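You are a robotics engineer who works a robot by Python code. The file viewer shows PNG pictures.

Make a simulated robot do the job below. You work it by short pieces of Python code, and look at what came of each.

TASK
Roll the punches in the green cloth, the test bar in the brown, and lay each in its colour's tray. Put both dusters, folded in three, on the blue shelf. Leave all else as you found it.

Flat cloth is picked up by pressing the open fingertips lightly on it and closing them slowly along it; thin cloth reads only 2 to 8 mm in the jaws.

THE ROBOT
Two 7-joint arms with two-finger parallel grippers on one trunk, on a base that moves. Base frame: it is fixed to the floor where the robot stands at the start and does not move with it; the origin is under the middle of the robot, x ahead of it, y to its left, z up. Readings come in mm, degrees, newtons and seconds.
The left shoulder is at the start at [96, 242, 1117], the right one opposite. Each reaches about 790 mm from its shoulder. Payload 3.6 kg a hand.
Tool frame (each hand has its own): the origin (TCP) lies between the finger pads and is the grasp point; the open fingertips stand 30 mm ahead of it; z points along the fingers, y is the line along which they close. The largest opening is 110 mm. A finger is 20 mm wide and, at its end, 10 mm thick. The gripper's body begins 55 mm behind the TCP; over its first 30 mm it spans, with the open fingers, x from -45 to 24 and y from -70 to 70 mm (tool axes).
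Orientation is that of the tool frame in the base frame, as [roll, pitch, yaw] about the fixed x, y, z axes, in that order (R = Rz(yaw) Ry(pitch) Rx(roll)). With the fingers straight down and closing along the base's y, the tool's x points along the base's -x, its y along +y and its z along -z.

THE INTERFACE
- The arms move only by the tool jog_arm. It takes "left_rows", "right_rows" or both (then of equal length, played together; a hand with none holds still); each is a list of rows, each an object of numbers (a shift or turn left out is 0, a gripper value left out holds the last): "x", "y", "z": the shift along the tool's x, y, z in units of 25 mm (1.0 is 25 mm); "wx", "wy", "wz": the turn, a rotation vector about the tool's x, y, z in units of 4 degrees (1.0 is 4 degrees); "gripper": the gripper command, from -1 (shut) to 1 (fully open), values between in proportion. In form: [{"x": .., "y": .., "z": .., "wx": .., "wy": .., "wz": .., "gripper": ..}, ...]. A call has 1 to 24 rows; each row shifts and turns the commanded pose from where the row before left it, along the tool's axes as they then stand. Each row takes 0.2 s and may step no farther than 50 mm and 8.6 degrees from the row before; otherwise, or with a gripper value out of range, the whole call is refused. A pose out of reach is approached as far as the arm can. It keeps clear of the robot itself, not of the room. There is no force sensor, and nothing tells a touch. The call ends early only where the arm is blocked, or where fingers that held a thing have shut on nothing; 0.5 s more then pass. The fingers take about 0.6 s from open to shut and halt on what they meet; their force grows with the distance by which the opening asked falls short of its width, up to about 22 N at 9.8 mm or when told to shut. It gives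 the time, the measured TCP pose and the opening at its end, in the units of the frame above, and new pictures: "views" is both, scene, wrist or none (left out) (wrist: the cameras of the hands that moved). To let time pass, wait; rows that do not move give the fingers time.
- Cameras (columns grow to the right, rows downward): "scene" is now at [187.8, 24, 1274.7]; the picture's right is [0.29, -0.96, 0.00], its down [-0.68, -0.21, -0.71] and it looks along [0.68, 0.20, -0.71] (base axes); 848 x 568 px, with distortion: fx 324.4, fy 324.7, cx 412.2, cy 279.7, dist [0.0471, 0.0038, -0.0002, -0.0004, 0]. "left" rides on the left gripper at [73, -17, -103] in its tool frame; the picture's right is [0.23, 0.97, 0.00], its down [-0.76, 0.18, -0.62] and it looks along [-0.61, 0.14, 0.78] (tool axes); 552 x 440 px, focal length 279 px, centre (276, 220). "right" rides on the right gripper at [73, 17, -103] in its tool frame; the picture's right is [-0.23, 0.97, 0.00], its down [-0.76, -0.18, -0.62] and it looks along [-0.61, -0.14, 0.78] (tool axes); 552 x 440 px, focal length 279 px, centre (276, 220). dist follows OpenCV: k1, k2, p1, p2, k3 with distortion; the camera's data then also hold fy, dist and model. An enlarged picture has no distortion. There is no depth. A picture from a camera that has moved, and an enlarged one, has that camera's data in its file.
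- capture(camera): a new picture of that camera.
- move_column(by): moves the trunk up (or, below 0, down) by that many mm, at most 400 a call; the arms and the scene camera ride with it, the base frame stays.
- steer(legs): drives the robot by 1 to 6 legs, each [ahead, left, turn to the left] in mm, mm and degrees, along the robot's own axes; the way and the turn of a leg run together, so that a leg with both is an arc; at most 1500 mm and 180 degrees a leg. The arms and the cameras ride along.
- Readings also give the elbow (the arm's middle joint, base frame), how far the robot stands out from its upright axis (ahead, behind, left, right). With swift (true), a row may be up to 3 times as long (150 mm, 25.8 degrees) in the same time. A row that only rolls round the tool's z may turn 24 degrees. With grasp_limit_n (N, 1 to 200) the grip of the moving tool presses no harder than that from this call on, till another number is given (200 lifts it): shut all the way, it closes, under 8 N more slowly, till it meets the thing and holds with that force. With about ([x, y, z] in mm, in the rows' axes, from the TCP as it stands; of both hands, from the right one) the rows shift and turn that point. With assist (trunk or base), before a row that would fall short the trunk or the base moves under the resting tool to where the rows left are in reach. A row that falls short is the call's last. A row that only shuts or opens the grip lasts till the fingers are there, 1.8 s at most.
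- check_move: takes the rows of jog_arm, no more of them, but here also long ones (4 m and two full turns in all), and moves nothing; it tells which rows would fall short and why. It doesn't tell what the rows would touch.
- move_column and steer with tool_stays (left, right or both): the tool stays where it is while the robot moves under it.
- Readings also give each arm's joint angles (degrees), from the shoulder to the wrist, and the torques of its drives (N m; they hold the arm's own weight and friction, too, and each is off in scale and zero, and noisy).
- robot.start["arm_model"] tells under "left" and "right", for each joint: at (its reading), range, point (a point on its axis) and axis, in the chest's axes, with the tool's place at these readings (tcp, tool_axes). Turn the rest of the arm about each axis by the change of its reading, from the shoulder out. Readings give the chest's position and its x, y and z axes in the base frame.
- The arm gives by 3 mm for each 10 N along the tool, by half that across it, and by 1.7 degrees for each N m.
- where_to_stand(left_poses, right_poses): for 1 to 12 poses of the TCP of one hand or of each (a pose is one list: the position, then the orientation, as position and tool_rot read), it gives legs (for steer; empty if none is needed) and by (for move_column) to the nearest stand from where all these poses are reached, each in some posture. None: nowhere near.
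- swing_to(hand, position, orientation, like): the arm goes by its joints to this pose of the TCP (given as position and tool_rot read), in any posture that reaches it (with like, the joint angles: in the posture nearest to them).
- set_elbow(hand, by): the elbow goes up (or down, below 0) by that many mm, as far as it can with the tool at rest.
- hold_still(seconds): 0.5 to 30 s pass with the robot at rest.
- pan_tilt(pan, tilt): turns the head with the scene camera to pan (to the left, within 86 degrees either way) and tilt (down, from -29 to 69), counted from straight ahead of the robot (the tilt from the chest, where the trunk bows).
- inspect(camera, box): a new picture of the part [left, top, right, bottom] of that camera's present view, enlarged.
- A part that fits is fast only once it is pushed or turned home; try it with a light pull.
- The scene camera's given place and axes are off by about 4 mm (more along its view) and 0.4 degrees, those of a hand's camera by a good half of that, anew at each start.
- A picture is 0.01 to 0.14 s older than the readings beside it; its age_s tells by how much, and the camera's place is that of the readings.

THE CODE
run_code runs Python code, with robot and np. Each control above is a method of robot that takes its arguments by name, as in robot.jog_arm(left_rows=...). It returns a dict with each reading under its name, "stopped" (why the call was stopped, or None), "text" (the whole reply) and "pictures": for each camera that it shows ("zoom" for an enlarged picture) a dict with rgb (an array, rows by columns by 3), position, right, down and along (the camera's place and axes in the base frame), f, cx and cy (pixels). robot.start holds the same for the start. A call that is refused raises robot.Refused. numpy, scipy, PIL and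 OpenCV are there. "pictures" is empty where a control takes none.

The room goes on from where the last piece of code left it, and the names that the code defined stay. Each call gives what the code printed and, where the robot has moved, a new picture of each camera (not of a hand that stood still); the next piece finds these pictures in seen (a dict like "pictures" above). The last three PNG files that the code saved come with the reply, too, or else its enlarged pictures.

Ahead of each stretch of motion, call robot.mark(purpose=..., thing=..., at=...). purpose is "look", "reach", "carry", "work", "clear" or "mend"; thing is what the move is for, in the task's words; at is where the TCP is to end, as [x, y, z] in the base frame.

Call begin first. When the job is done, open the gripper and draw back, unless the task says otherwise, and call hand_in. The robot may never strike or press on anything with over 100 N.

Request:
begin()

```text
The code runs in /workdir/runs/start0.
clock: 0.0
left_position: [347.4, 379.4, 1029.2]
left_tool_rot: [-179.6, 0.0, 180.0]
left_gripper_width: 110.0
left_joint angles: [60.2, 86.0, -23.8, 130.7, 159.6, -141.6, 100.8]
left_joint torques: [6.23, 4.71, 6.42, -0.67, 0.18, 0.08, 0.05]
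left_elbow: [139.2, 552.2, 1115.1]
right_position: [499.8, -27.7, 1039.8]
right_tool_rot: [179.7, 0.4, 179.9]
right_gripper_width: 110.0
right_joint angles: [120.5, 15.4, -93.3, 89.2, -109.2, 111.6, -142.8]
right_joint torques: [15.98, 0.32, 7.66, -0.8, 0.14, -0.19, -0.04]
right_elbow: [389.8, -297.1, 1212.0]
trunk travel left (down, up): [-234.0, 529.0]
robot x, y, heading: [-0.4, -3.2, 0.1]
stands out: [560.0, 270.0, 620.0, 360.0]
chest position: [76.9, 0.1, 1121.3]
chest axes: [[0.9771, 0.0, -0.2129], [0.0, 1.0, -0.0002], [0.2129, 0.0002, 0.9771]]
head pan, tilt: [16.8, 45.1]
at 0 s; pictures: scene, right, left
```

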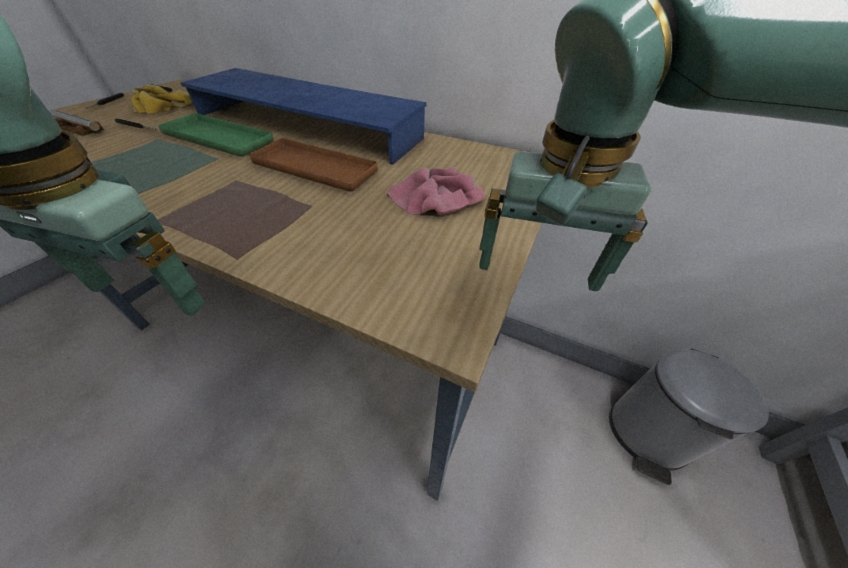

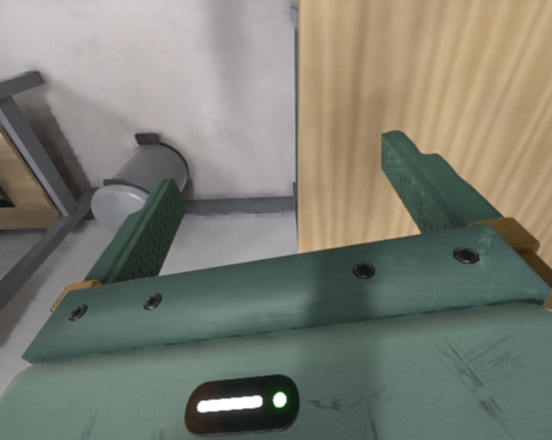

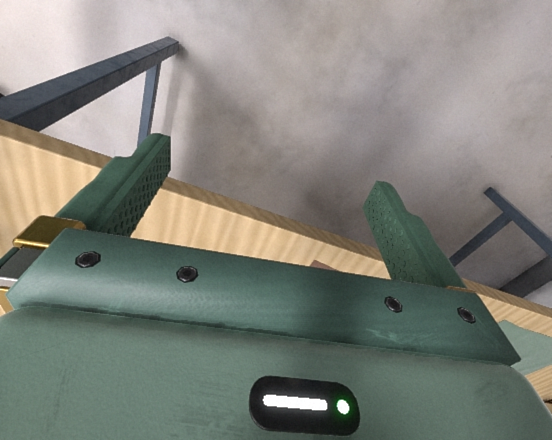

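```python
import json
s=robot.start
for k,v in s.items():
    if k!='pictures': print(k, v)
for k,v in s['pictures'].items():
    print(k,{a:(b if a!='rgb' else b.shape) for a,b in v.items()})
r=robot.inspect(camera='scene',box=[40,50,300,224])
r=robot.inspect(camera='scene',box=[130,100,390,274])
r=robot.inspect(camera='scene',box=[330,110,550,257])
print(r.keys())
```

```text
stopped None
text clock: 0.0
left_position: [347.4, 379.4, 1029.2]
left_tool_rot: [-179.6, 0.0, 180.0]
left_gripper_width: 110.0
left_joint angles: [60.2, 86.0, -23.8, 130.7, 159.6, -141.6, 100.8]
left_joint torques: [6.23, 4.71, 6.42, -0.67, 0.18, 0.08, 0.05]
left_elbow: [139.2, 552.2, 1115.1]
right_position: [499.8, -27.7, 1039.8]
right_tool_rot: [179.7, 0.4, 179.9]
right_gripper_width: 110.0
right_joint angles: [120.5, 15.4, -93.3, 89.2, -109.2, 111.6, -142.8]
right_joint torques: [15.98, 0.32, 7.66, -0.8, 0.14, -0.19, -0.04]
right_elbow: [389.8, -297.1, 1212.0]
trunk travel left (down, up): [-234.0, 529.0]
robot x, y, heading: [-0.4, -3.2, 0.1]
stands out: [560.0, 270.0, 620.0, 360.0]
chest position: [76.9, 0.1, 1121.3]
chest axes: [[0.9771, 0.0, -0.2129], [0.0, 1.0, -0.0002], [0.2129, 0.0002, 0.9771]]
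head pan, tilt: [16.8, 45.1]
clock 0.0
left_position [347.4, 379.4, 1029.2]
left_tool_rot [-179.6, 0.0, 180.0]
left_gripper_width 110.0
left_joint angles [60.2, 86.0, -23.8, 130.7, 159.6, -141.6, 100.8]
left_joint torques [6.23, 4.71, 6.42, -0.67, 0.18, 0.08, 0.05]
left_elbow [139.2, 552.2, 1115.1]
right_position [499.8, -27.7, 1039.8]
right_tool_rot [179.7, 0.4, 179.9]
right_gripper_width 110.0
right_joint angles [120.5, 15.4, -93.3, 89.2, -109.2, 111.6, -142.8]
right_joint torques [15.98, 0.32, 7.66, -0.8, 0.14, -0.19, -0.04]
right_elbow [389.8, -297.1, 1212.0]
trunk travel left (down, up) [-234.0, 529.0]
robot x, y, heading [-0.4, -3.2, 0.1]
stands out [560.0, 270.0, 620.0, 360.0]
chest position [76.9, 0.1, 1121.3]
chest axes [[0.9771, 0.0, -0.2129], [0.0, 1.0, -0.0002], [0.2129, 0.0002, 0.9771]]
head pan, tilt [16.8, 45.1]
arm_model {'left': {'at': [60.19, 85.95, -23.77, 130.65, 159.59, -141.57, 100.83], 'range': [[-66.0, 170.0], [-23.0, 147.0], [-147.0, 147.0], [2.0, 144.0], [-164.0, 164.0], [-164.0, 164.0], [-172.0, 172.0]], 'point': [[19.3, 173.5, 0.2], [19.3, 241.5, 0.2], [25.1, 334.9, -3.1], [61.9, 551.9, 6.7], [131.0, 511.5, 60.9], [242.6, 380.0, 153.6], [254.3, 379.7, 99.9]], 'axis': [[0.0, -1.0, -0.0002], [0.4967, -0.0001, 0.8679], [-0.0612, -0.9975, 0.0349], [0.5921, -0.0644, -0.8033], [-0.5697, 0.6715, -0.4738], [-0.9376, 0.1652, 0.306], [-0.2137, 0.0059, 0.9769]], 'slides': [False, False, False, False, False, False, False], 'tcp': [283.2, 378.9, -32.0], 'tool_axes': [[-0.9769, -0.0004, -0.2137], [0.0008, 1.0, -0.0058], [0.2137, -0.0059, -0.9769]]}, 'right': {'at': [120.48, 15.43, -93.3, 89.16, -109.18, 111.6, -142.77], 'range': [[-66.0, 170.0], [-23.0, 147.0], [-147.0, 147.0], [2.0, 144.0], [-164.0, 164.0], [-164.0, 164.0], [-172.0, 172.0]], 'point': [[19.3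, -173.9, 0.1], [19.3, -241.9, 0.1], [97.1, -266.8, 45.9], [286.0, -296.9, 155.3], [335.0, -216.7, 178.0], [387.9, -29.0, 196.2], [400.0, -28.7, 142.5]], 'axis': [[0.0, -1.0, -0.0002], [0.5076, 0.0002, -0.8616], [0.8305, -0.2661, 0.4893], [-0.4936, 0.0553, 0.8679], [0.2702, 0.9584, 0.0925], [-0.4005, 0.6927, -0.5998], [0.2205, 0.005, -0.9754]], 'slides': [False, False, False, False, False, False, False], 'tcp': [429.8, -28.1, 10.8], 'tool_axes': [[-0.9754, 0.0015, -0.2205], [0.0003, 1.0, 0.0052], [0.2205, 0.005, -0.9754]]}}
scene {'position': array([ 187.8,   24. , 1274.7]), 'right': array([ 0.2894, -0.9572,  0.    ]), 'down': array([-0.6787, -0.2052, -0.7052]), 'along': array([ 0.675 ,  0.2041, -0.709 ]), 'f': 324.4, 'cx': 412.2, 'cy': 279.7, 'fy': 324.7, 'dist': array([ 0.0471,  0.0038, -0.0002, -0.0004,  0.    ]), 'model': 'radial', 'age_s': 0.03, 'rgb': (568, 848, 3)}
right {'position': array([ 427.2,  -10.2, 1142.2]), 'right': array([0.2291, 0.9734, 0.0034]), 'down': array([ 0.7571, -0.1804,  0.628 ]), 'along': array([ 0.6119, -0.1412, -0.7782]), 'f': 278.8, 'cx': 276.0, 'cy': 220.0, 'age_s': 0.02, 'rgb': (440, 552, 3)}
left {'position': array([ 274.8,  362.4, 1133. ]), 'right': array([-0.227 ,  0.9738, -0.0089]), 'down': array([0.7617, 0.1833, 0.6215]), 'along': array([ 0.6069,  0.1344, -0.7834]), 'f': 278.8, 'cx': 276.0, 'cy': 220.0, 'age_s': 0.025, 'rgb': (440, 552, 3)}
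dict_keys(['stopped', 'text', '3.88 times; it has an f, cx and cy of its own', 'pictures'])
at 0 s; pictures: 002_zoom.png, 003_zoom.png, 004_zoom.png
```

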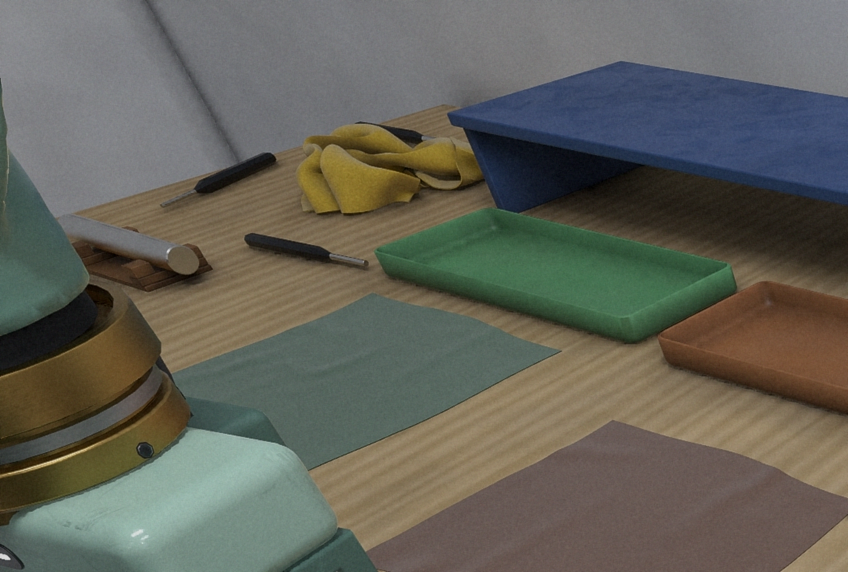

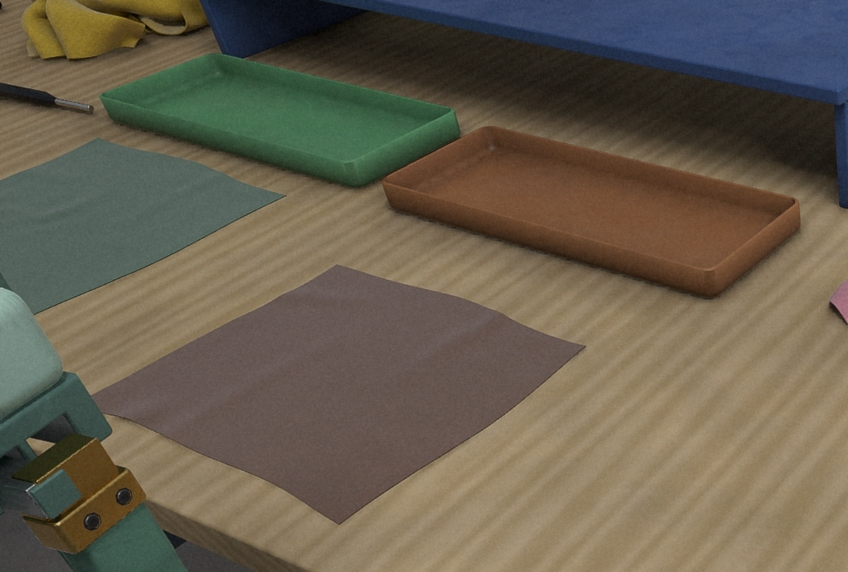

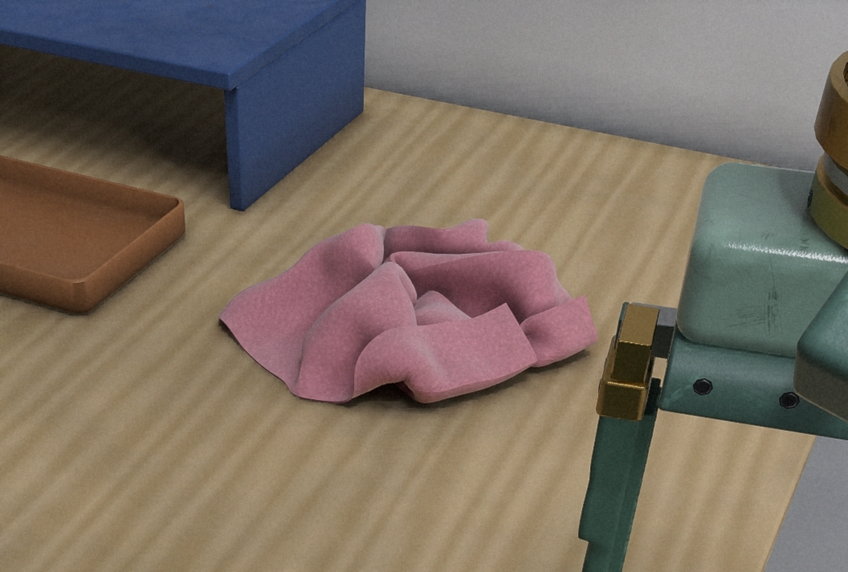

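```python
import numpy as np, cv2
from PIL import Image
from scipy.spatial.transform import Rotation as Rot
def ray(p,u,v):
    fx=p['f']; fy=p.get('fy',fx)
    if p.get('dist') is not None:
        K=np.array([[fx,0,p['cx']],[0,fy,p['cy']],[0,0,1]])
        xy=cv2.undistortPoints(np.array([[[u,v]]],float),K,np.array(p['dist'],float))[0,0]
    else: xy=[(u-p['cx'])/fx,(v-p['cy'])/fy]
    d=np.array(p['right'])*xy[0]+np.array(p['down'])*xy[1]+np.array(p['along'])
    return np.array(p['position'],float),d/np.linalg.norm(d)
def hit(p,u,v,z):
    o,d=ray(p,u,v); return o+d*(z-o[2])/d[2]
def proj(p,P):
    P=np.atleast_2d(np.array(P,float))-np.array(p['position'])
    x=P@p['right'];y=P@p['down'];z=P@p['along']
    x=x/z;y=y/z
    if p.get('dist') is not None:
        k1,k2,p1,p2,k3=p['dist']; r2=x*x+y*y; f=1+k1*r2+k2*r2*r2+k3*r2**3
        x,y=x*f+2*p1*x*y+p2*(r2+2*x*x), y*f+p1*(r2+2*y*y)+2*p2*x*y
    return np.stack([x*p['f']+p['cx'],y*p.get('fy',p['f'])+p['cy']],1)
def tri(*obs):
    A=np.zeros((3,3));b=np.zeros(3);rs=[]
    for p,u,v in obs:
        o,d=ray(p,u,v);M=np.eye(3)-np.outer(d,d);A+=M;b+=M@o;rs.append((o,M))
    X=np.linalg.solve(A,b)
    return X,[np.linalg.norm(M@(X-o)) for o,M in rs]
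np.set_printoptions(precision=1,suppress=True)
S0=s['pictures']['scene'];R0=s['pictures']['right'];L0=s['pictures']['left']
print(hit(S0,433,498,0))
for z in (740,780,800,820,850,900):
    print(z,hit(S0,475,384,z),hit(S0,519,151,z),hit(S0,185,257,z),'R',hit(R0,298,10,z),hit(R0,298,250,z),'L',hit(L0,0,120,z),hit(L0,551,312,z))
robot.mark(purpose='look',thing='the tools at the left end of the bench',at=s['left_position'])
r=robot.pan_tilt(pan=45,tilt=30)
S1=r['pictures']['scene']
```

```text
[455.3  33.4   0. ]
740 [482.   -2.1 740. ] [1465.9   -9.3  740. ] [611.2 730.1 740. ] R [446.4  12.8 740. ] [830.  -57.6 740. ] L [494.8   9.6 740. ] [ 699.4 1135.8  740. ]
780 [460.   -0.1 780. ] [1370.3   -6.8  780. ] [579.5 677.3 780. ] R [444.5  10.5 780. ] [790.  -52.9 780. ] L [472.4  45.5 780. ] [ 656.2 1057.1  780. ]
800 [449.    0.8 800. ] [1322.5   -5.6  800. ] [563.7 650.9 800. ] R [443.5   9.4 800. ] [769.9 -50.6 800. ] L [461.2  63.5 800. ] [ 634.6 1017.8  800. ]
820 [438.    1.8 820. ] [1274.7   -4.3  820. ] [547.9 624.5 820. ] R [442.6   8.2 820. ] [749.9 -48.2 820. ] L [450.   81.5 820. ] [613.  978.4 820. ]
850 [421.5   3.3 850. ] [1203.    -2.4  850. ] [524.1 584.9 850. ] R [441.1   6.5 850. ] [719.8 -44.7 850. ] L [433.2 108.4 850. ] [580.6 919.4 850. ]
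900 [394.    5.7 900. ] [1083.5    0.7  900. ] [484.5 518.8 900. ] R [438.8   3.6 900. ] [669.8 -38.8 900. ] L [405.2 153.3 900. ] [526.6 821.  900. ]
at 1 s; pictures: scene
```

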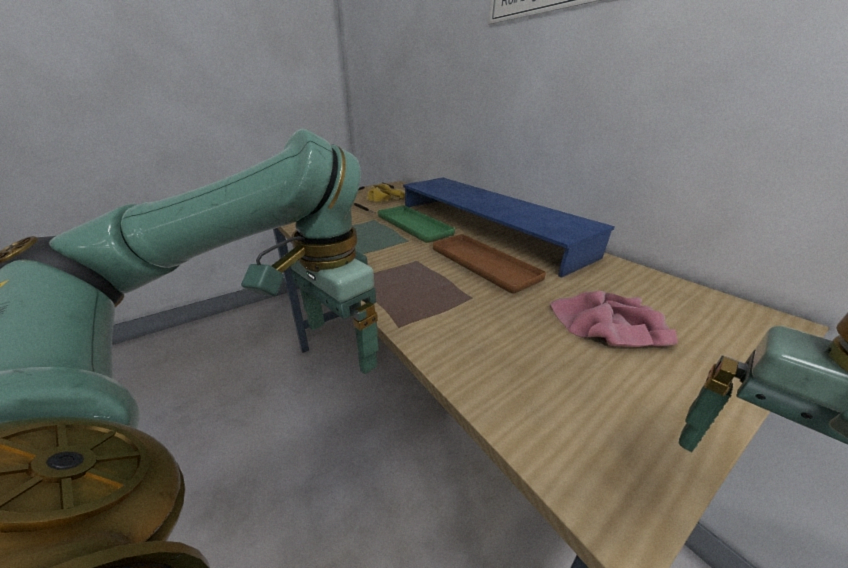

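```python
for z in (780,800,820,850):
    print(z,hit(S0,475,384,z),hit(S0,538,225,z),hit(S1,828,327,z),hit(S1,590,566,z),hit(S1,377,330,z),hit(S1,278,228,z),hit(S1,400,181,z))
robot.mark(purpose='look',thing='the notice on the wall',at=s['left_position'])
r=robot.pan_tilt(pan=28,tilt=2)
S2=r['pictures']['scene']
```

```text
780 [460.   -0.1 780. ] [940.7 -84.7 780. ] [1347.7 -169.2  780. ] [461.1  41.  780. ] [564.2 580.  780. ] [ 707.9 1418.4  780. ] [1662.  1666.7  780. ]
800 [449.    0.8 800. ] [910.2 -80.3 800. ] [1302.3 -160.2  800. ] [450.   41.9 800. ] [549.1 560.1 800. ] [ 687.3 1366.   800. ] [1604.5 1604.8  800. ]
820 [438.    1.8 820. ] [879.8 -75.9 820. ] [1257.  -151.1  820. ] [438.9  42.8 820. ] [534.  540.1 820. ] [ 666.7 1313.7  820. ] [1547.  1542.9  820. ]
850 [421.5   3.3 850. ] [834.2 -69.3 850. ] [1188.9 -137.5  850. ] [422.2  44.2 850. ] [511.4 510.3 850. ] [ 635.7 1235.3  850. ] [1460.7 1450.   850. ]
at 3 s; pictures: scene
```

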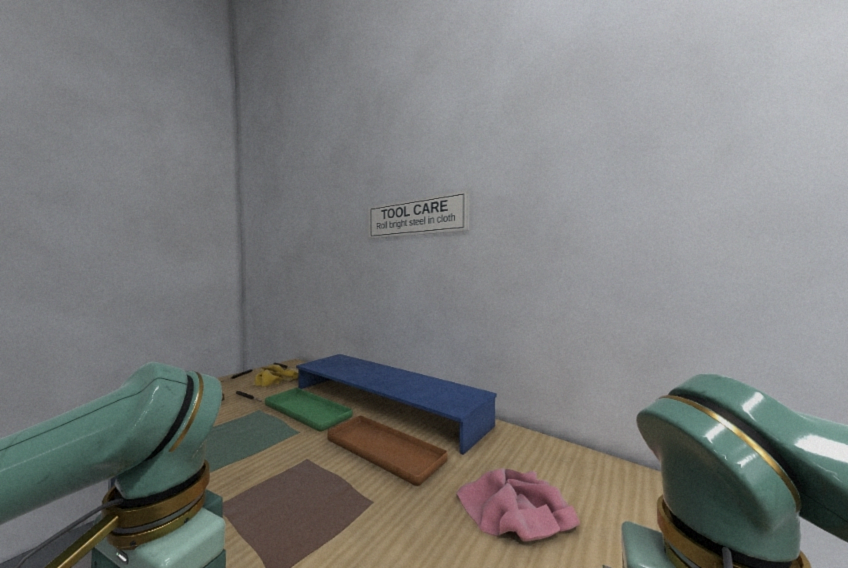

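```python
zt=805
c0=hit(S0,475,384,zt); 
e=hit(S0,185,257,zt)-c0; e2=hit(S0,538,225,zt)-c0
print(np.degrees(np.arctan2(e[1],e[0])),np.degrees(np.arctan2(e2[1],e2[0])))
th=np.radians(-10.2)
def T(P):
    d=np.array(P)[:2]-c0[:2]
    return np.array([d@[np.cos(th),np.sin(th)],d@[-np.sin(th),np.cos(th)]])
for n,uv in dict(brownFR=(236,259),brownBR=(311,207),brownBL=(236,181),brownFL=(159,220),greenBR=(217,159),greenBL=(156,139),btrayFR=(350,190),btrayFL=(252,160),btrayBR=(376,172),gtrayFR=(239,155),gtrayFL=(161,132),shelfFR=(391,164),shelfBR=(423,138),shelfFL=(200,114),pink=(436,195),yellow=(160,103),p1=(135,125),p2=(111,99),p3=(168,90),bar=(85,128),edgeL1=(60,108),edgeL2=(182,80)).items():
    print(n,T(hit(S0,*uv,zt)))
print(T([0,-3]))
r=robot.inspect(camera='scene',box=[200,340,340,434])
```

```text
79.99568224167952 -9.974506478451712
brownFR [ 41.6 554.4]
brownBR [275.6 544.8]
brownBL [282.7 816.5]
brownFL [ 61.1 824.2]
greenBR [353.8 972.8]
greenBL [ 360.1 1258.7]
btrayFR [393.4 504.3]
btrayFL [400.5 876.2]
btrayBR [516.4 494.7]
gtrayFR [406.5 937.3]
gtrayFL [ 406.1 1298.4]
shelfFR [582.5 480.2]
shelfBR [806.8 476.9]
shelfFL [ 591.6 1336.2]
pink [479.2 279.7]
yellow [ 594.5 1564.6]
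p1 [ 401.6 1425.3]
p2 [ 524.2 1752.5]
p3 [ 720.  1687.5]
bar [ 301.5 1526.5]
edgeL1 [ 366.9 1785.4]
edgeL2 [ 851.5 1769.7]
[-438.5  -83. ]
at 3 s; pictures: 009_zoom.png
```

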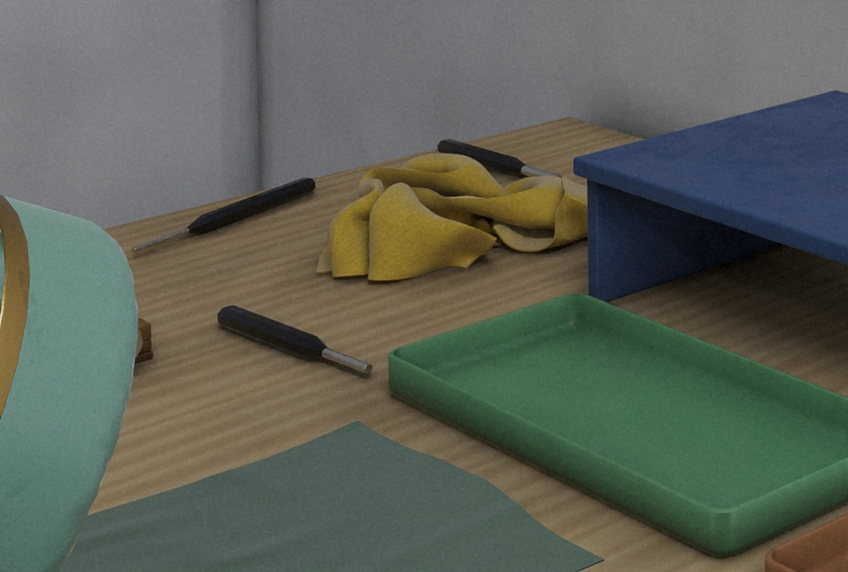

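```python
th=np.radians(-10.0)
U=np.array([np.cos(th),np.sin(th),0]);V=np.array([-np.sin(th),np.cos(th),0])
C0=np.array([c0[0],c0[1],0])
def W(u,v,z=0): return C0+U*u+V*v+np.array([0,0,z])
def T(P):
    d=np.array(P,float)-C0
    return np.array([d@U,d@V,d[2]])
def legto(pose,u,v,hd=-10.0):
    # one arc leg from pose (x,y,heading) to the bench place (u,v)
    x,y,h=pose; P=W(u,v); d=P[:2]-[x,y]; h=np.radians(h)
    loc=np.array([d@[np.cos(h),np.sin(h)],d@[-np.sin(h),np.cos(h)]])
    a=np.radians(hd)-h
    if abs(a)>1e-4:
        M=np.array([[np.sin(a),-(1-np.cos(a))],[1-np.cos(a),np.sin(a)]])/a
        loc=np.linalg.solve(M,loc)
    return [float(loc[0]),float(loc[1]),float(np.degrees(a))]
leg=legto(r.get('robot x, y, heading',[-0.4,-3.2,0.1]),-330,1370)
print(leg)
robot.mark(purpose='reach',thing='the punches',at=list(W(100,1700,1030)))
r=robot.steer(legs=[leg])
print(r['text'])
r=robot.pan_tilt(pan=0,tilt=32)
print(T(list(r['robot x, y, heading'][:2])+[0]))
S3=r['pictures']['scene']
```

```text
[236.8154008310129, 1438.391529126111, -10.1]
clock: 10.5
left_position: [730.3, 1740.9, 1029.0]
left_tool_rot: [-179.6, -0.1, 171.7]
left_gripper_width: 110.0
left_joint angles: [60.2, 85.9, -23.8, 130.6, 159.6, -141.6, 100.8]
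left_joint torques: [6.5, 5.04, 6.27, -0.49, 0.27, -0.05, 0.08]
left_elbow: [548.3, 1941.9, 1114.1]
right_position: [822.3, 1316.3, 1039.5]
right_tool_rot: [179.8, 0.4, 171.6]
right_gripper_width: 110.0
right_joint angles: [120.5, 15.4, -93.3, 89.1, -109.2, 111.6, -142.8]
right_joint torques: [15.88, 0.37, 7.71, -0.94, 0.21, -0.22, -0.07]
right_elbow: [674.0, 1066.0, 1212.1]
trunk travel left (down, up): [-234.0, 529.0]
robot x, y, heading: [331.2, 1416.2, -8.4]
stands out: [560.0, 270.0, 620.0, 360.0]
chest position: [407.7, 1404.9, 1121.3]
chest axes: [[0.9667, -0.1412, -0.2134], [0.1445, 0.9895, 0.0], [0.2112, -0.0308, 0.977]]
head pan, tilt: [28.0, 2.0]
[-359.1 1373.5    0. ]
at 12 s; pictures: scene, right, left
```

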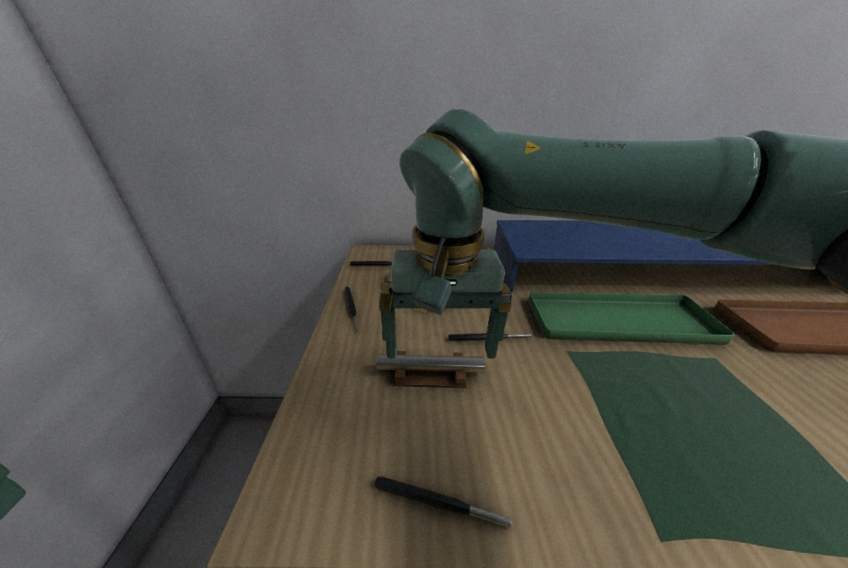

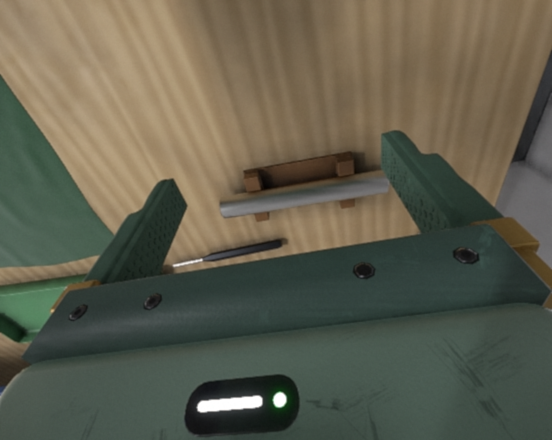

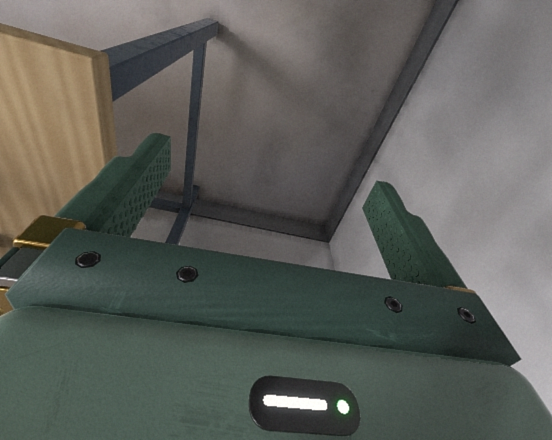

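```python
R3=seen['right'];L3=seen['left']
print(tri((S0,156,139),(S3,568,352)))
print(tri((S0,217,159),(S3,719,359)))
print(tri((S0,182,80),(S3,352,245)))
print(tri((S3,376,363),(R3,388,183)),tri((S3,486,365),(R3,221,209)))
print(tri((S3,448,338),(R3,283,242)))
z1=robot.inspect(camera='scene',box=[320,230,560,390])['pictures']['zoom']
z2=robot.inspect(camera='scene',box=[350,440,540,567])['pictures']['zoom']
z3=robot.inspect(camera='right',box=[150,120,410,320])['pictures']['zoom']
```

```text
(array([ 924.8, 1040. ,  860.4]), [np.float64(0.05300965250464817), np.float64(0.053009652504443304)])
(array([875.7, 793.2, 860.8]), [np.float64(0.769644476959787), np.float64(0.7696444769599134)])
(array([1461.7, 1441.5,  849. ]), [np.float64(1.3083826836366497), np.float64(1.3083826836368406)])
(array([ 947.4, 1396.8,  868.3]), [np.float64(7.840268078221967), np.float64(7.84026807822201)]) (array([ 941.6, 1187. ,  828.9]), [np.float64(0.9692423638424227), np.float64(0.9692423638429437)])
(array([1080. , 1226.4,  776.5]), [np.float64(3.306004134049664), np.float64(3.306004134049461)])
at 12 s; pictures: 013_zoom.png, 014_zoom.png, 015_zoom.png
```

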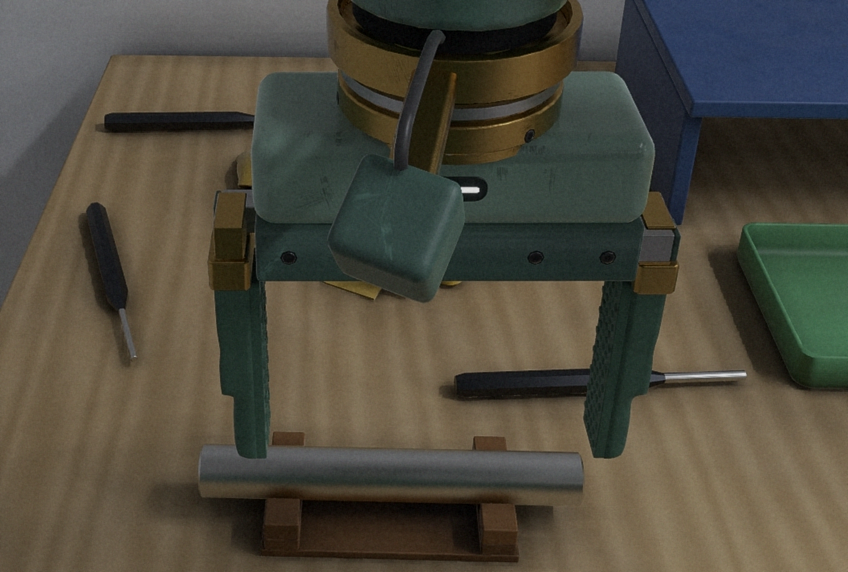

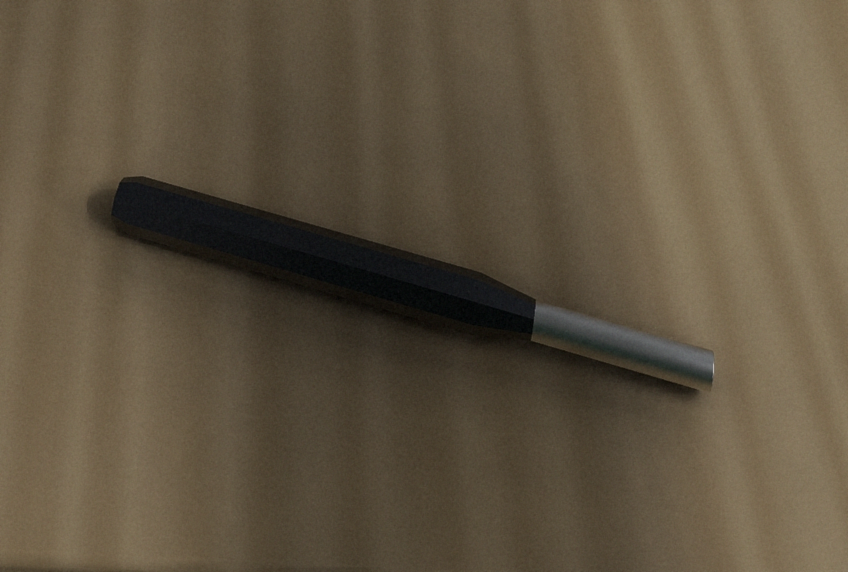

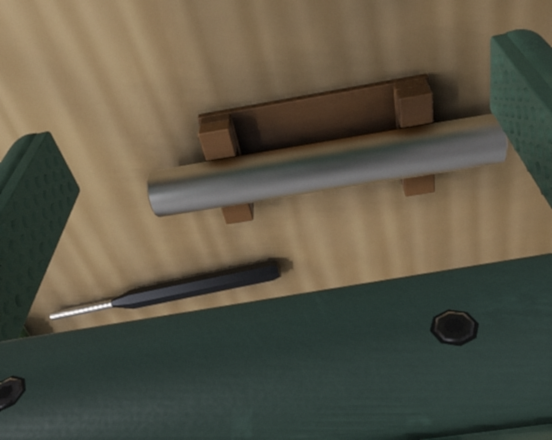

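```python
zt=860
c0=hit(S0,475,384,zt); C0=np.array([c0[0],c0[1],0]);print(C0)
robot.mark(purpose='look',thing='the green cloth',at=[822,1316,1040])
r=robot.pan_tilt(pan=-14,tilt=46)
S4=r['pictures']['scene']
print('robot',T(list(r['robot x, y, heading'][:2])+[0]))
for n,uv in dict(brownFR=(236,259),brownBR=(311,207),brownBL=(236,181),brownFL=(159,220),greenBR=(217,159),greenBL=(156,139),btrayFR=(350,190),btrayFL=(252,160),btrayBR=(376,172),gtrayFR=(239,155),gtrayFL=(161,132),shelfFR=(391,164),shelfBR=(423,138),shelfFL=(200,114),pink=(436,195),yellow=(160,103),edgeL1=(60,108),edgeL2=(182,80)).items():
    print(n,T(hit(S0,*uv,zt)))
print(T(hit(S3,352,245,zt)),T(hit(S3,208,567,zt)),T(hit(L3,105,52,zt)),T(hit(L3,0,24,zt)))
```

```text
[416.    3.8   0. ]
robot [-328.8 1376.2    0. ]
brownFR [ 38.4 489.4 860. ]
brownBR [245.  480.2 860. ]
brownBL [252.1 720.  860. ]
brownFL [ 56.5 727.5 860. ]
greenBR [315.4 857.8 860. ]
greenBL [ 321.8 1110.2  860. ]
btrayFR [348.9 444.  860. ]
btrayFL [356.3 772.4 860. ]
btrayBR [457.5 435.2 860. ]
gtrayFR [361.8 826.3 860. ]
gtrayFL [ 362.6 1145.1  860. ]
shelfFR [515.7 422.2 860. ]
shelfBR [713.7 418.6 860. ]
shelfFL [ 526.4 1177.9  860. ]
pink [424.  245.4 860. ]
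yellow [ 529.7 1379.6  860. ]
edgeL1 [ 329.4 1575.2  860. ]
edgeL2 [ 757.3 1559.8  860. ]
[ 754.7 1591.7  860. ] [   4.5 1594.9  860. ] [   7.3 1612.5  860. ] [   8.4 1532.3  860. ]
at 13 s; pictures: scene
```

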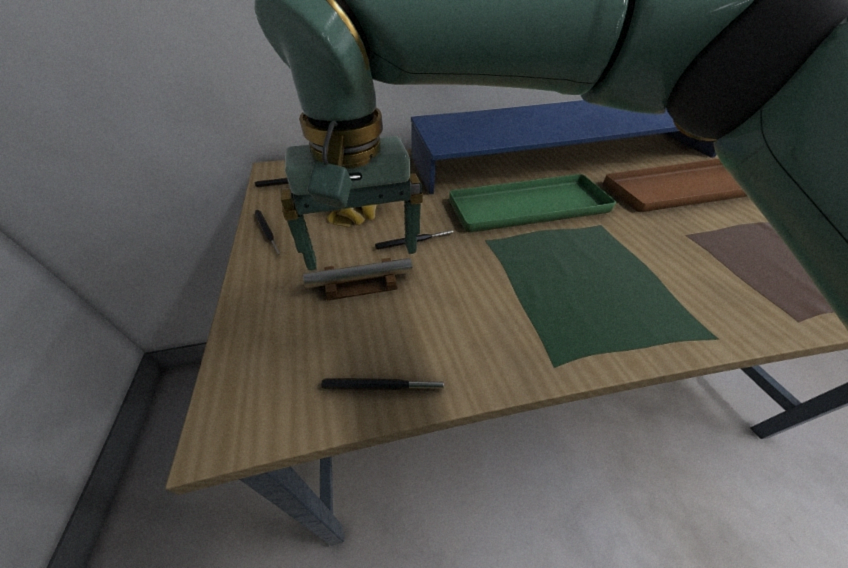

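```python
def zoom(box,cam='scene'):
    return robot.inspect(camera=cam,box=list(box))['pictures']['zoom']
zg=zoom([470,205,730,379])
zp=zoom([230,150,470,311])
zq=zoom([300,335,460,442])
for n,uv in dict(gFL=(555,366),gFR=(718,339),gBR=(601,225),gBL=(486,240),bBL=(687,236),bBR=(766,222),bFL=(798,321),tabFL=(166,489),tabF=(847,345)).items():
    print(n,T(hit(S4,*uv,zt)))
```

```text
gFL [  43.3 1117.8  860. ]
gFR [ 37.4 868.1 860. ]
gBR [319.4 861.1 860. ]
gBL [ 325.3 1109.2  860. ]
bBL [250.3 725.6 860. ]
bBR [254.6 550.3 860. ]
bFL [ 42.8 732.9 860. ]
tabFL [   3.5 1597.9  860. ]
tabF [ -2.5 714.1 860. ]
at 13 s; pictures: 018_zoom.png, 019_zoom.png, 020_zoom.png
```

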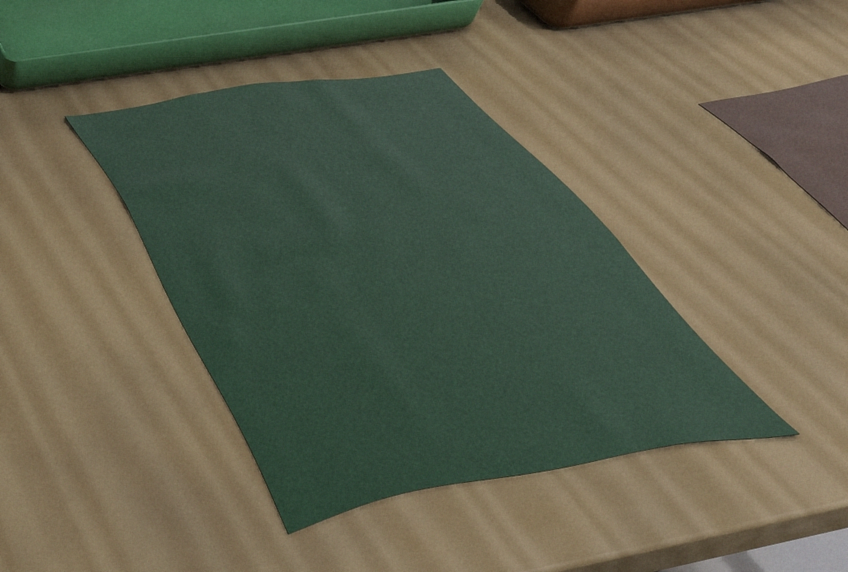

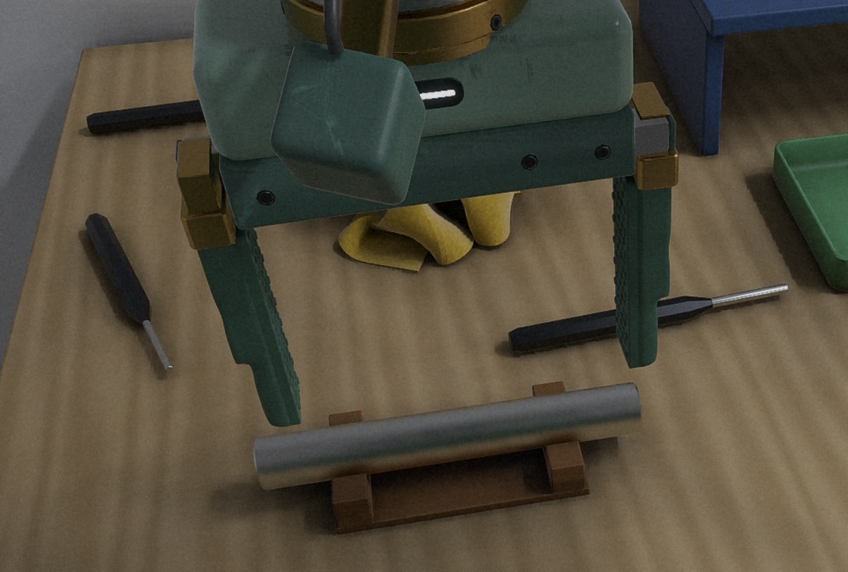

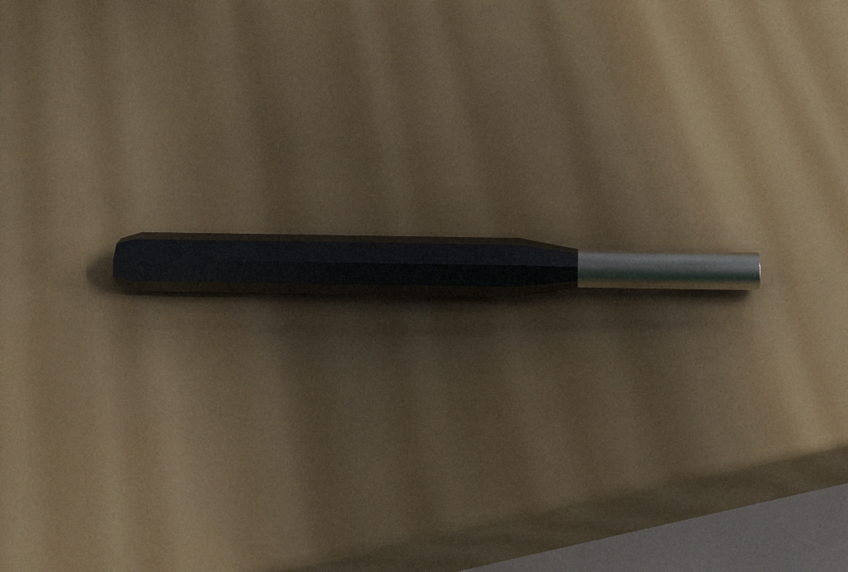

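```python
def seg(p,a,b,z):
    A=T(hit(p,*a,z));B=T(hit(p,*b,z));print(A,B,'len %.1f ang %.1f'%(np.linalg.norm(A-B),np.degrees(np.arctan2(*(B-A)[[1,0]]))));return A,B
print('front');pA=seg(zq,(114,264),(761,271),867); seg(zq,(300,234),(300,293),867)
print('mid');pB=seg(zp,(511,342),(788,289),867); seg(z1,(456,386),(746,376),867)
print('left');pC=seg(zp,(95,220),(170,367),867); seg(z1,(96,209),(133,358),867)
print('back');pD=seg(zp,(88,124),(200,111),867); seg(z1,(105,123),(253,120),867)
print('bar');seg(zp,(257,464),(640,408),890); seg(zp,(450,411),(455,461),890)
for n,uv in dict(gFL=(288,533),gFR=(798,434),gBR=(441,68),gBL=(65,117),f1=(400,492),f2=(560,475),f3=(690,443),b1=(250,84),b2=(360,80),l1=(130,215),l2=(200,350),r1=(560,180),r2=(620,240),r3=(700,340)).items():
    print(n,T(hit(zg,*uv,zt+1)))
# bar ends from the first view
zb=np.load if 0 else None
print(tri((S0,98,126),(S4,411,265)))
```

```text
front
[  81.2 1436.2  867. ] [  44.9 1278.9  867. ] len 161.5 ang -103.0
[  79.3 1390.1  867. ] [  63.7 1391.6  867. ] len 15.8 ang 174.4
mid
[ 343.5 1328.3  867. ] [ 356.1 1168.6  867. ] len 160.3 ang -85.5
[ 343.1 1326.5  867. ] [ 356.1 1167.3  867. ] len 159.8 ang -85.3
left
[ 510.7 1559.5  867. ] [ 361.7 1506.7  867. ] len 158.1 ang -160.5
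[ 509.3 1556.1  867. ] [ 360.5 1505.4  867. ] len 157.2 ang -161.2
back
[ 629.2 1576.   867. ] [ 630.8 1503.   867. ] len 73.0 ang -88.7
[ 626.1 1572.7  867. ] [ 634.2 1461.5  867. ] len 111.5 ang -85.8
bar
[ 255.6 1455.5  890. ] [ 254.6 1276.5  890. ] len 179.0 ang -90.3
[ 271.9 1365.7  890. ] [ 238.2 1366.8  890. ] len 33.7 ang 178.1
gFL [  40.7 1121.5  861. ]
gFR [ 36.6 868.5 861. ]
gBR [318.1 861.3 861. ]
gBL [ 322.8 1112.8  861. ]
f1 [  48.4 1063.6  861. ]
f2 [ 40.9 989.4 861. ]
f3 [ 43.  920.4 861. ]
b1 [328.8 988.  861. ]
b2 [317.8 918.5 861. ]
l1 [ 235.4 1108.8  861. ]
l2 [ 140.  1113.6  861. ]
r1 [209.9 858.6 861. ]
r2 [161.4 859.4 861. ]
r3 [ 93.3 870.1 861. ]
(array([ 906.7, 1211. ,  876.4]), [np.float64(2.79445308670313), np.float64(2.794453086703096)])
at 13 s; pictures: none, as the robot has not moved
```

```python
RT=np.stack([U,V,[0,0,1.]],1)   # bench axes in base frame
def Rb(yaw=0,tilt=0,side=0):
    # fingers down; yaw 0: closing along v, camera towards the robot. tilt>0: fingertips lean away (+u); side>0: fingertips lean to +v
    R0_=np.array([[-1,0,0],[0,1,0],[0,0,-1.]])
    return Rot.from_euler('x',side,degrees=True).as_matrix()@Rot.from_euler('y',-tilt,degrees=True).as_matrix()@Rot.from_euler('z',yaw,degrees=True).as_matrix()@R0_
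def pose6(p,R):
    return [float(x) for x in W(*p)]+[float(x) for x in Rot.from_matrix(RT@R).as_euler('xyz',degrees=True)]
for yaw in (90,-90):
  for tilt in (0,25):
    a=robot.where_to_stand(left_poses=[pose6((630,1520,892),Rb(yaw,tilt))])
    print(yaw,tilt,a['text'])
robot.mark(purpose='look',thing='the room under the bench',at=[822,1316,1040])
r=robot.pan_tilt(pan=-14,tilt=69)
S5=r['pictures']['scene']
```

```text
90 0 legs: [[675.0, 450.0, 0.0], [0.0, 0.0, -30.0]]
by: -100.0
90 25 legs: [[150.0, 0.0, 0.0], [0.0, 0.0, -60.0]]
by: 0.0
-90 0 legs: [[750.0, 450.0, 0.0], [0.0, 0.0, -30.0]]
by: -100.0
-90 25 legs: [[150.0, 0.0, 0.0], [0.0, 0.0, -60.0]]
by: 0.0
at 14 s; pictures: scene
```

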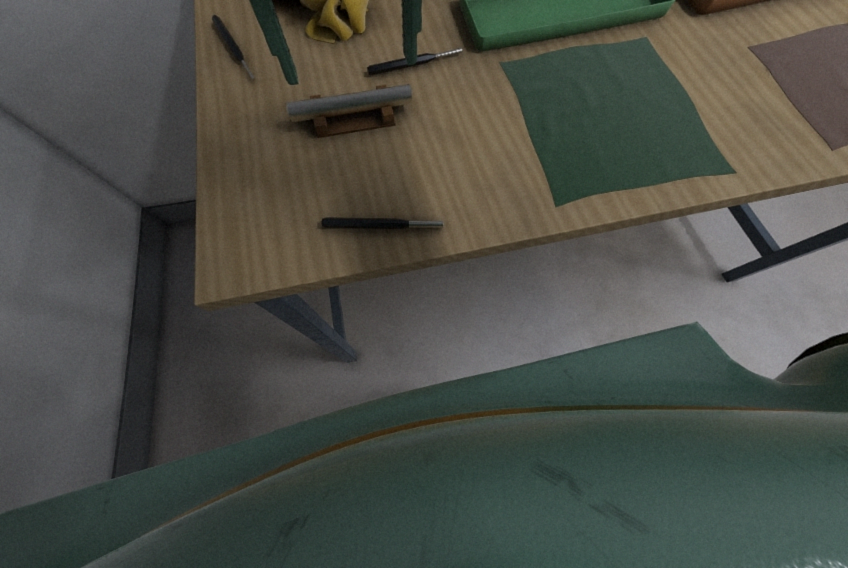

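```python
from scipy.spatial.transform import Slerp
state={}
def upd(r):
    for k,v in r.items():
        if k not in('pictures','text'): state[k]=v
    return r
upd(r)
def meas(h):
    return T(state[h+'_position']), RT.T@Rot.from_euler('xyz',state[h+'_tool_rot'],degrees=True).as_matrix()
cmd={h:meas(h) for h in('left','right')}
grip={'left':110.,'right':110.}
def sync(*hs):
    for h in hs or ('left','right'): cmd[h]=meas(h)
def K(p=None,R=None,g=None,v=45,b=25): return dict(p=None if p is None else np.array(p,float),R=R,g=g,v=v,b=b)
def dense(h,keys,n=60):
    P=[cmd[h][0]];Rs=[cmd[h][1]];G=[grip[h]];Vv=[]
    for k in keys:
        P.append(P[-1] if k['p'] is None else k['p']);Rs.append(Rs[-1] if k['R'] is None else k['R']);G.append(G[-1] if k['g'] is None else k['g']);Vv.append(k['v'])
    m=len(keys);ss=np.linspace(0,m,m*n+1)
    pos=np.stack([np.interp(ss,range(m+1),np.array(P)[:,i]) for i in range(3)],1)
    for j in range(1,m):
        b=keys[j-1]['b'];l0=np.linalg.norm(P[j]-P[j-1]);l1=np.linalg.norm(P[j+1]-P[j])
        if b<=0 or l0<1e-6 or l1<1e-6: continue
        f0=min(.5,b/l0);f1=min(.5,b/l1)
        A=P[j]+(P[j-1]-P[j])*f0;B=P[j]+(P[j+1]-P[j])*f1
        idx=np.where((ss>=j-f0)&(ss<=j+f1))[0];t=((ss[idx]-(j-f0))/(f0+f1))[:,None]
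        pos[idx]=(1-t)**2*A+2*t*(1-t)*P[j]+t**2*B
    rot=Slerp(range(m+1),Rot.from_matrix(np.array(Rs)))(ss)
    g=np.interp(ss,range(m+1),G);v=np.array(Vv)[np.minimum(ss[1:]-1e-9,m-1).astype(int)]
    return pos,rot,g,v
def plan(left=None,right=None,gv=40,wmax=8.0,ease=True):
    D={h:dense(h,k) for h,k in(('left',left),('right',right)) if k}
    dt=0
    for h,(pos,rot,g,v) in D.items():
        dp=np.linalg.norm(np.diff(pos,axis=0),axis=1);da=np.degrees((rot[:-1].inv()*rot[1:]).magnitude())
        dt=np.maximum(dt,np.maximum(np.maximum(dp/v,da/wmax),np.abs(np.diff(g))/gv))
    t=np.concatenate([[0],np.cumsum(dt+1e-9)]);Tt=t[-1]
    if ease and Tt>2:
        N=int(np.ceil(Tt+0.9));w=np.ones(N);w[0]=.55;w[-1]=.55
    else:
        N=max(1,int(np.ceil(Tt-1e-3)));w=np.ones(N)
    ts=np.cumsum(w)/w.sum()*Tt
    out={};end={}
    for h,(pos,rot,g,v) in D.items():
        p,R=cmd[h];rows=[];sl=Slerp(t,rot)
        for x in np.minimum(ts,Tt):
            q=np.array([np.interp(x,t,pos[:,i]) for i in range(3)]);Q=sl(x).as_matrix()
            d=R.T@(q-p)/25;w_=np.degrees(Rot.from_matrix(R.T@Q).as_rotvec())/4
            gg=float(np.interp(x,t,g))
            rows.append(dict(x=float(d[0]),y=float(d[1]),z=float(d[2]),wx=float(w_[0]),wy=float(w_[1]),wz=float(w_[2]),gripper=float(np.clip(gg/55-1,-1,1))))
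            p,R=q,Q
        out[h+'_rows']=rows;end[h]=(p,R,gg)
    return out,end
def show(*hs):
    for h in hs:
        p,R=meas(h);e=np.degrees(Rot.from_matrix(cmd[h][1].T@R).magnitude())
        print(h,'at',p,'off',p-cmd[h][0],'rot err %.1f'%e,'w',state[h+'_gripper_width'],'q',state[h+'_joint angles'],'elb',T(state[h+'_elbow']))
def check(left=None,right=None,**kw):
    out,end=plan(left,right,**kw);n=len(list(out.values())[0])
    if n>24:
        out,end=plan([dict(k,v=k['v']*n/20) for k in left] if left else None,[dict(k,v=k['v']*n/20) for k in right] if right else None,wmax=8*n/20,gv=200)
    a=robot.check_move(**out);print(n,'rows:',a['text']);return a
def go(left=None,right=None,gv=40,wmax=8.0,ease=True,quiet=False,**kw):
    out,end=plan(left,right,gv,wmax,ease);n=len(list(out.values())[0])
    parts=int(np.ceil(n/24));sz=int(np.ceil(n/parts))
    for i in range(0,n,sz):
        r=upd(robot.jog_arm(**{k:v[i:i+sz] for k,v in out.items()},**kw))
        if r['stopped']:
            print('STOPPED',r['stopped']);sync(*end)
            for h in end: grip[h]=(out[h+'_rows'][min(i+sz,n)-1]['gripper']+1)*55
            show(*end);raise RuntimeError('stopped: '+str(r['stopped']))
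    for h,(p,R,g) in end.items(): cmd[h]=(p,R);grip[h]=g
    if not quiet: print(n,'rows');show(*end)
    return r
def setgrip(left=None,right=None,**kw):
    a={h+'_rows':[dict(gripper=float(np.clip(w/55-1,-1,1)))] for h,w in(('left',left),('right',right)) if w is not None}
    r=upd(robot.jog_arm(**a,**kw))
    for h,w in(('left',left),('right',right)):
        if w is not None: grip[h]=w;print(h,'width',state[h+'_gripper_width'],r['stopped'])
    return r
def mark(purpose,thing,p): robot.mark(purpose=purpose,thing=thing,at=[float(x) for x in W(*p)])
def along(seg_,d): 
    A,B=seg_;return A+(B-A)/np.linalg.norm(B-A)*d
gA=along(pA,65);print(gA)
check(right=[K([gA[0],gA[1],945],Rb(77),40),K([gA[0],gA[1],893]),K([gA[0],gA[1],960]),K([212,1001,960],Rb(88.7)),K([212,1001,895])])
gB=along(pB,62);gC=along(pC,60);gD=np.array([632,1515,867.]);print(gB,gC)
check(right=[K([gB[0],gB[1],945],Rb(94.5),40),K([gB[0],gB[1],893])])
for tl in (0,12):
  a=robot.where_to_stand(left_poses=[pose6((gD[0],gD[1],893),Rb(-86,tl)),pose6((gC[0],gC[1],893),Rb(-161)),pose6((225,1001,900),Rb(-91,0))]);print(a['text'])
  a=robot.where_to_stand(left_poses=[pose6((gD[0],gD[1],893),Rb(-86,tl))]);print(a['text'])
```

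```text
[  66.6 1372.9  867. ]
23 rows: right hand would fall short: row 8, 9, 10, 13, 14, 15, 16, 17, 18, 19, 20, 21 (row 8: joint 7 at its end (1 is at the shoulder); short by 9.0 mm and 5.0 degrees; another posture of the arm reaches the last pose; with assist the robot looks for a place from which the rows are in reach)
[ 348.4 1266.5  867. ] [ 454.1 1539.5  867. ]
14 rows: right hand would fall short: row 4, 5, 6, 7, 8, 9, 10, 11, 12 (row 4: joint 7 at its end (1 is at the shoulder); short by 9.0 mm and 4.0 degrees; another posture of the arm reaches the last pose; with assist the robot looks for a place from which the rows are in reach)
legs: [[225.0, -75.0, 0.0], [0.0, 0.0, -60.0]]
by: 100.0
legs: [[675.0, 450.0, 0.0], [0.0, 0.0, -30.0]]
by: -100.0
legs: [[225.0, -75.0, 0.0], [0.0, 0.0, -60.0]]
by: 100.0
legs: [[225.0, -75.0, 0.0], [0.0, 0.0, -60.0]]
by: 100.0
at 14 s; pictures: scene
```

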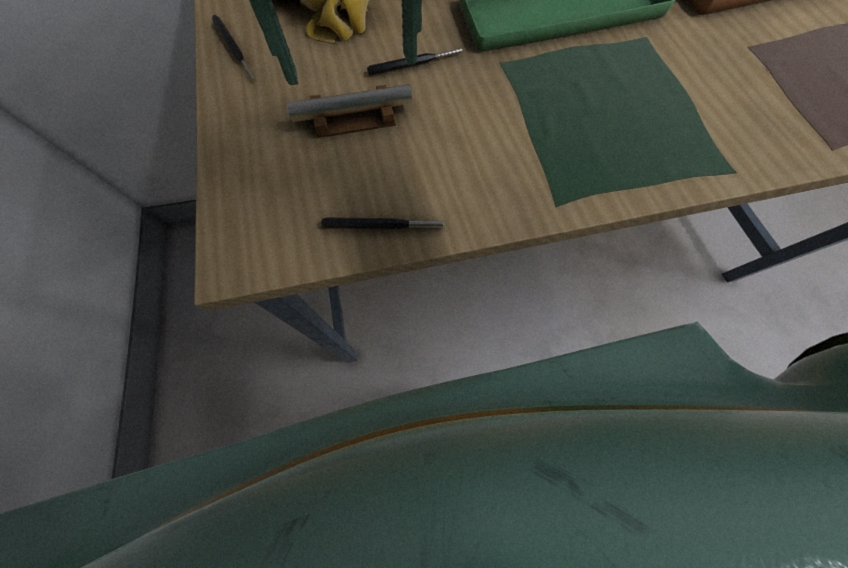

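```python
AM=s['arm_model']
def chest():
    return T(state['chest position']), RT.T@np.array(state['chest axes']).T
def fk(h,q,ch=None,full=False):
    m=AM[h];R=np.eye(3);t=np.zeros(3);ax=[];pt=[]
    for i in range(7):
        a=np.array(m['axis'][i]);p=np.array(m['point'][i])
        ax.append(R@a);pt.append(R@p+t)
        Ri=Rot.from_rotvec(a/np.linalg.norm(a)*np.radians(q[i]-m['at'][i])).as_matrix()
        t=t+R@(p-Ri@p);R=R@Ri
    P=R@np.array(m['tcp'])+t;Q=R@np.array(m['tool_axes']).T
    c,C=ch or chest()
    if full: return c+C@P,C@Q,(C@np.array(ax).T).T,(C@np.array(pt).T).T+c
    return c+C@P,C@Q
for h in('left','right'):
    print(fk(h,state[h+'_joint angles'])[0],meas(h)[0],fk(h,state[h+'_joint angles'],full=True)[3])
print(chest())
```

```text
[   6.9 1765.2 1029.6] [   7.3 1765.4 1029.1] [[-238.  1552.4 1117.5]
 [-240.1 1620.4 1117.4]
 [-237.8 1713.9 1112.9]
 [-206.1 1931.9 1114.5]
 [-125.8 1893.9 1152.7]
 [   6.8 1766.4 1219.6]
 [   6.8 1766.1 1164.7]]
[ 171.3 1363.  1040.7] [ 171.7 1363.2 1039.8] [[-227.8 1205.2 1117.4]
 [-225.8 1137.2 1117.4]
 [-139.3 1114.9 1145.7]
 [  69.3 1091.1 1212.4]
 [ 119.7 1172.8 1224.2]
 [ 169.8 1362.1 1230.7]
 [ 170.2 1362.4 1175.7]]
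(array([-251.8, 1378.5, 1121.4]), array([[ 1. , -0. ,  0.2],
       [ 0. ,  1. ,  0. ],
       [-0.2, -0. ,  1. ]]))
at 14 s; pictures: none, as the robot has not moved
```

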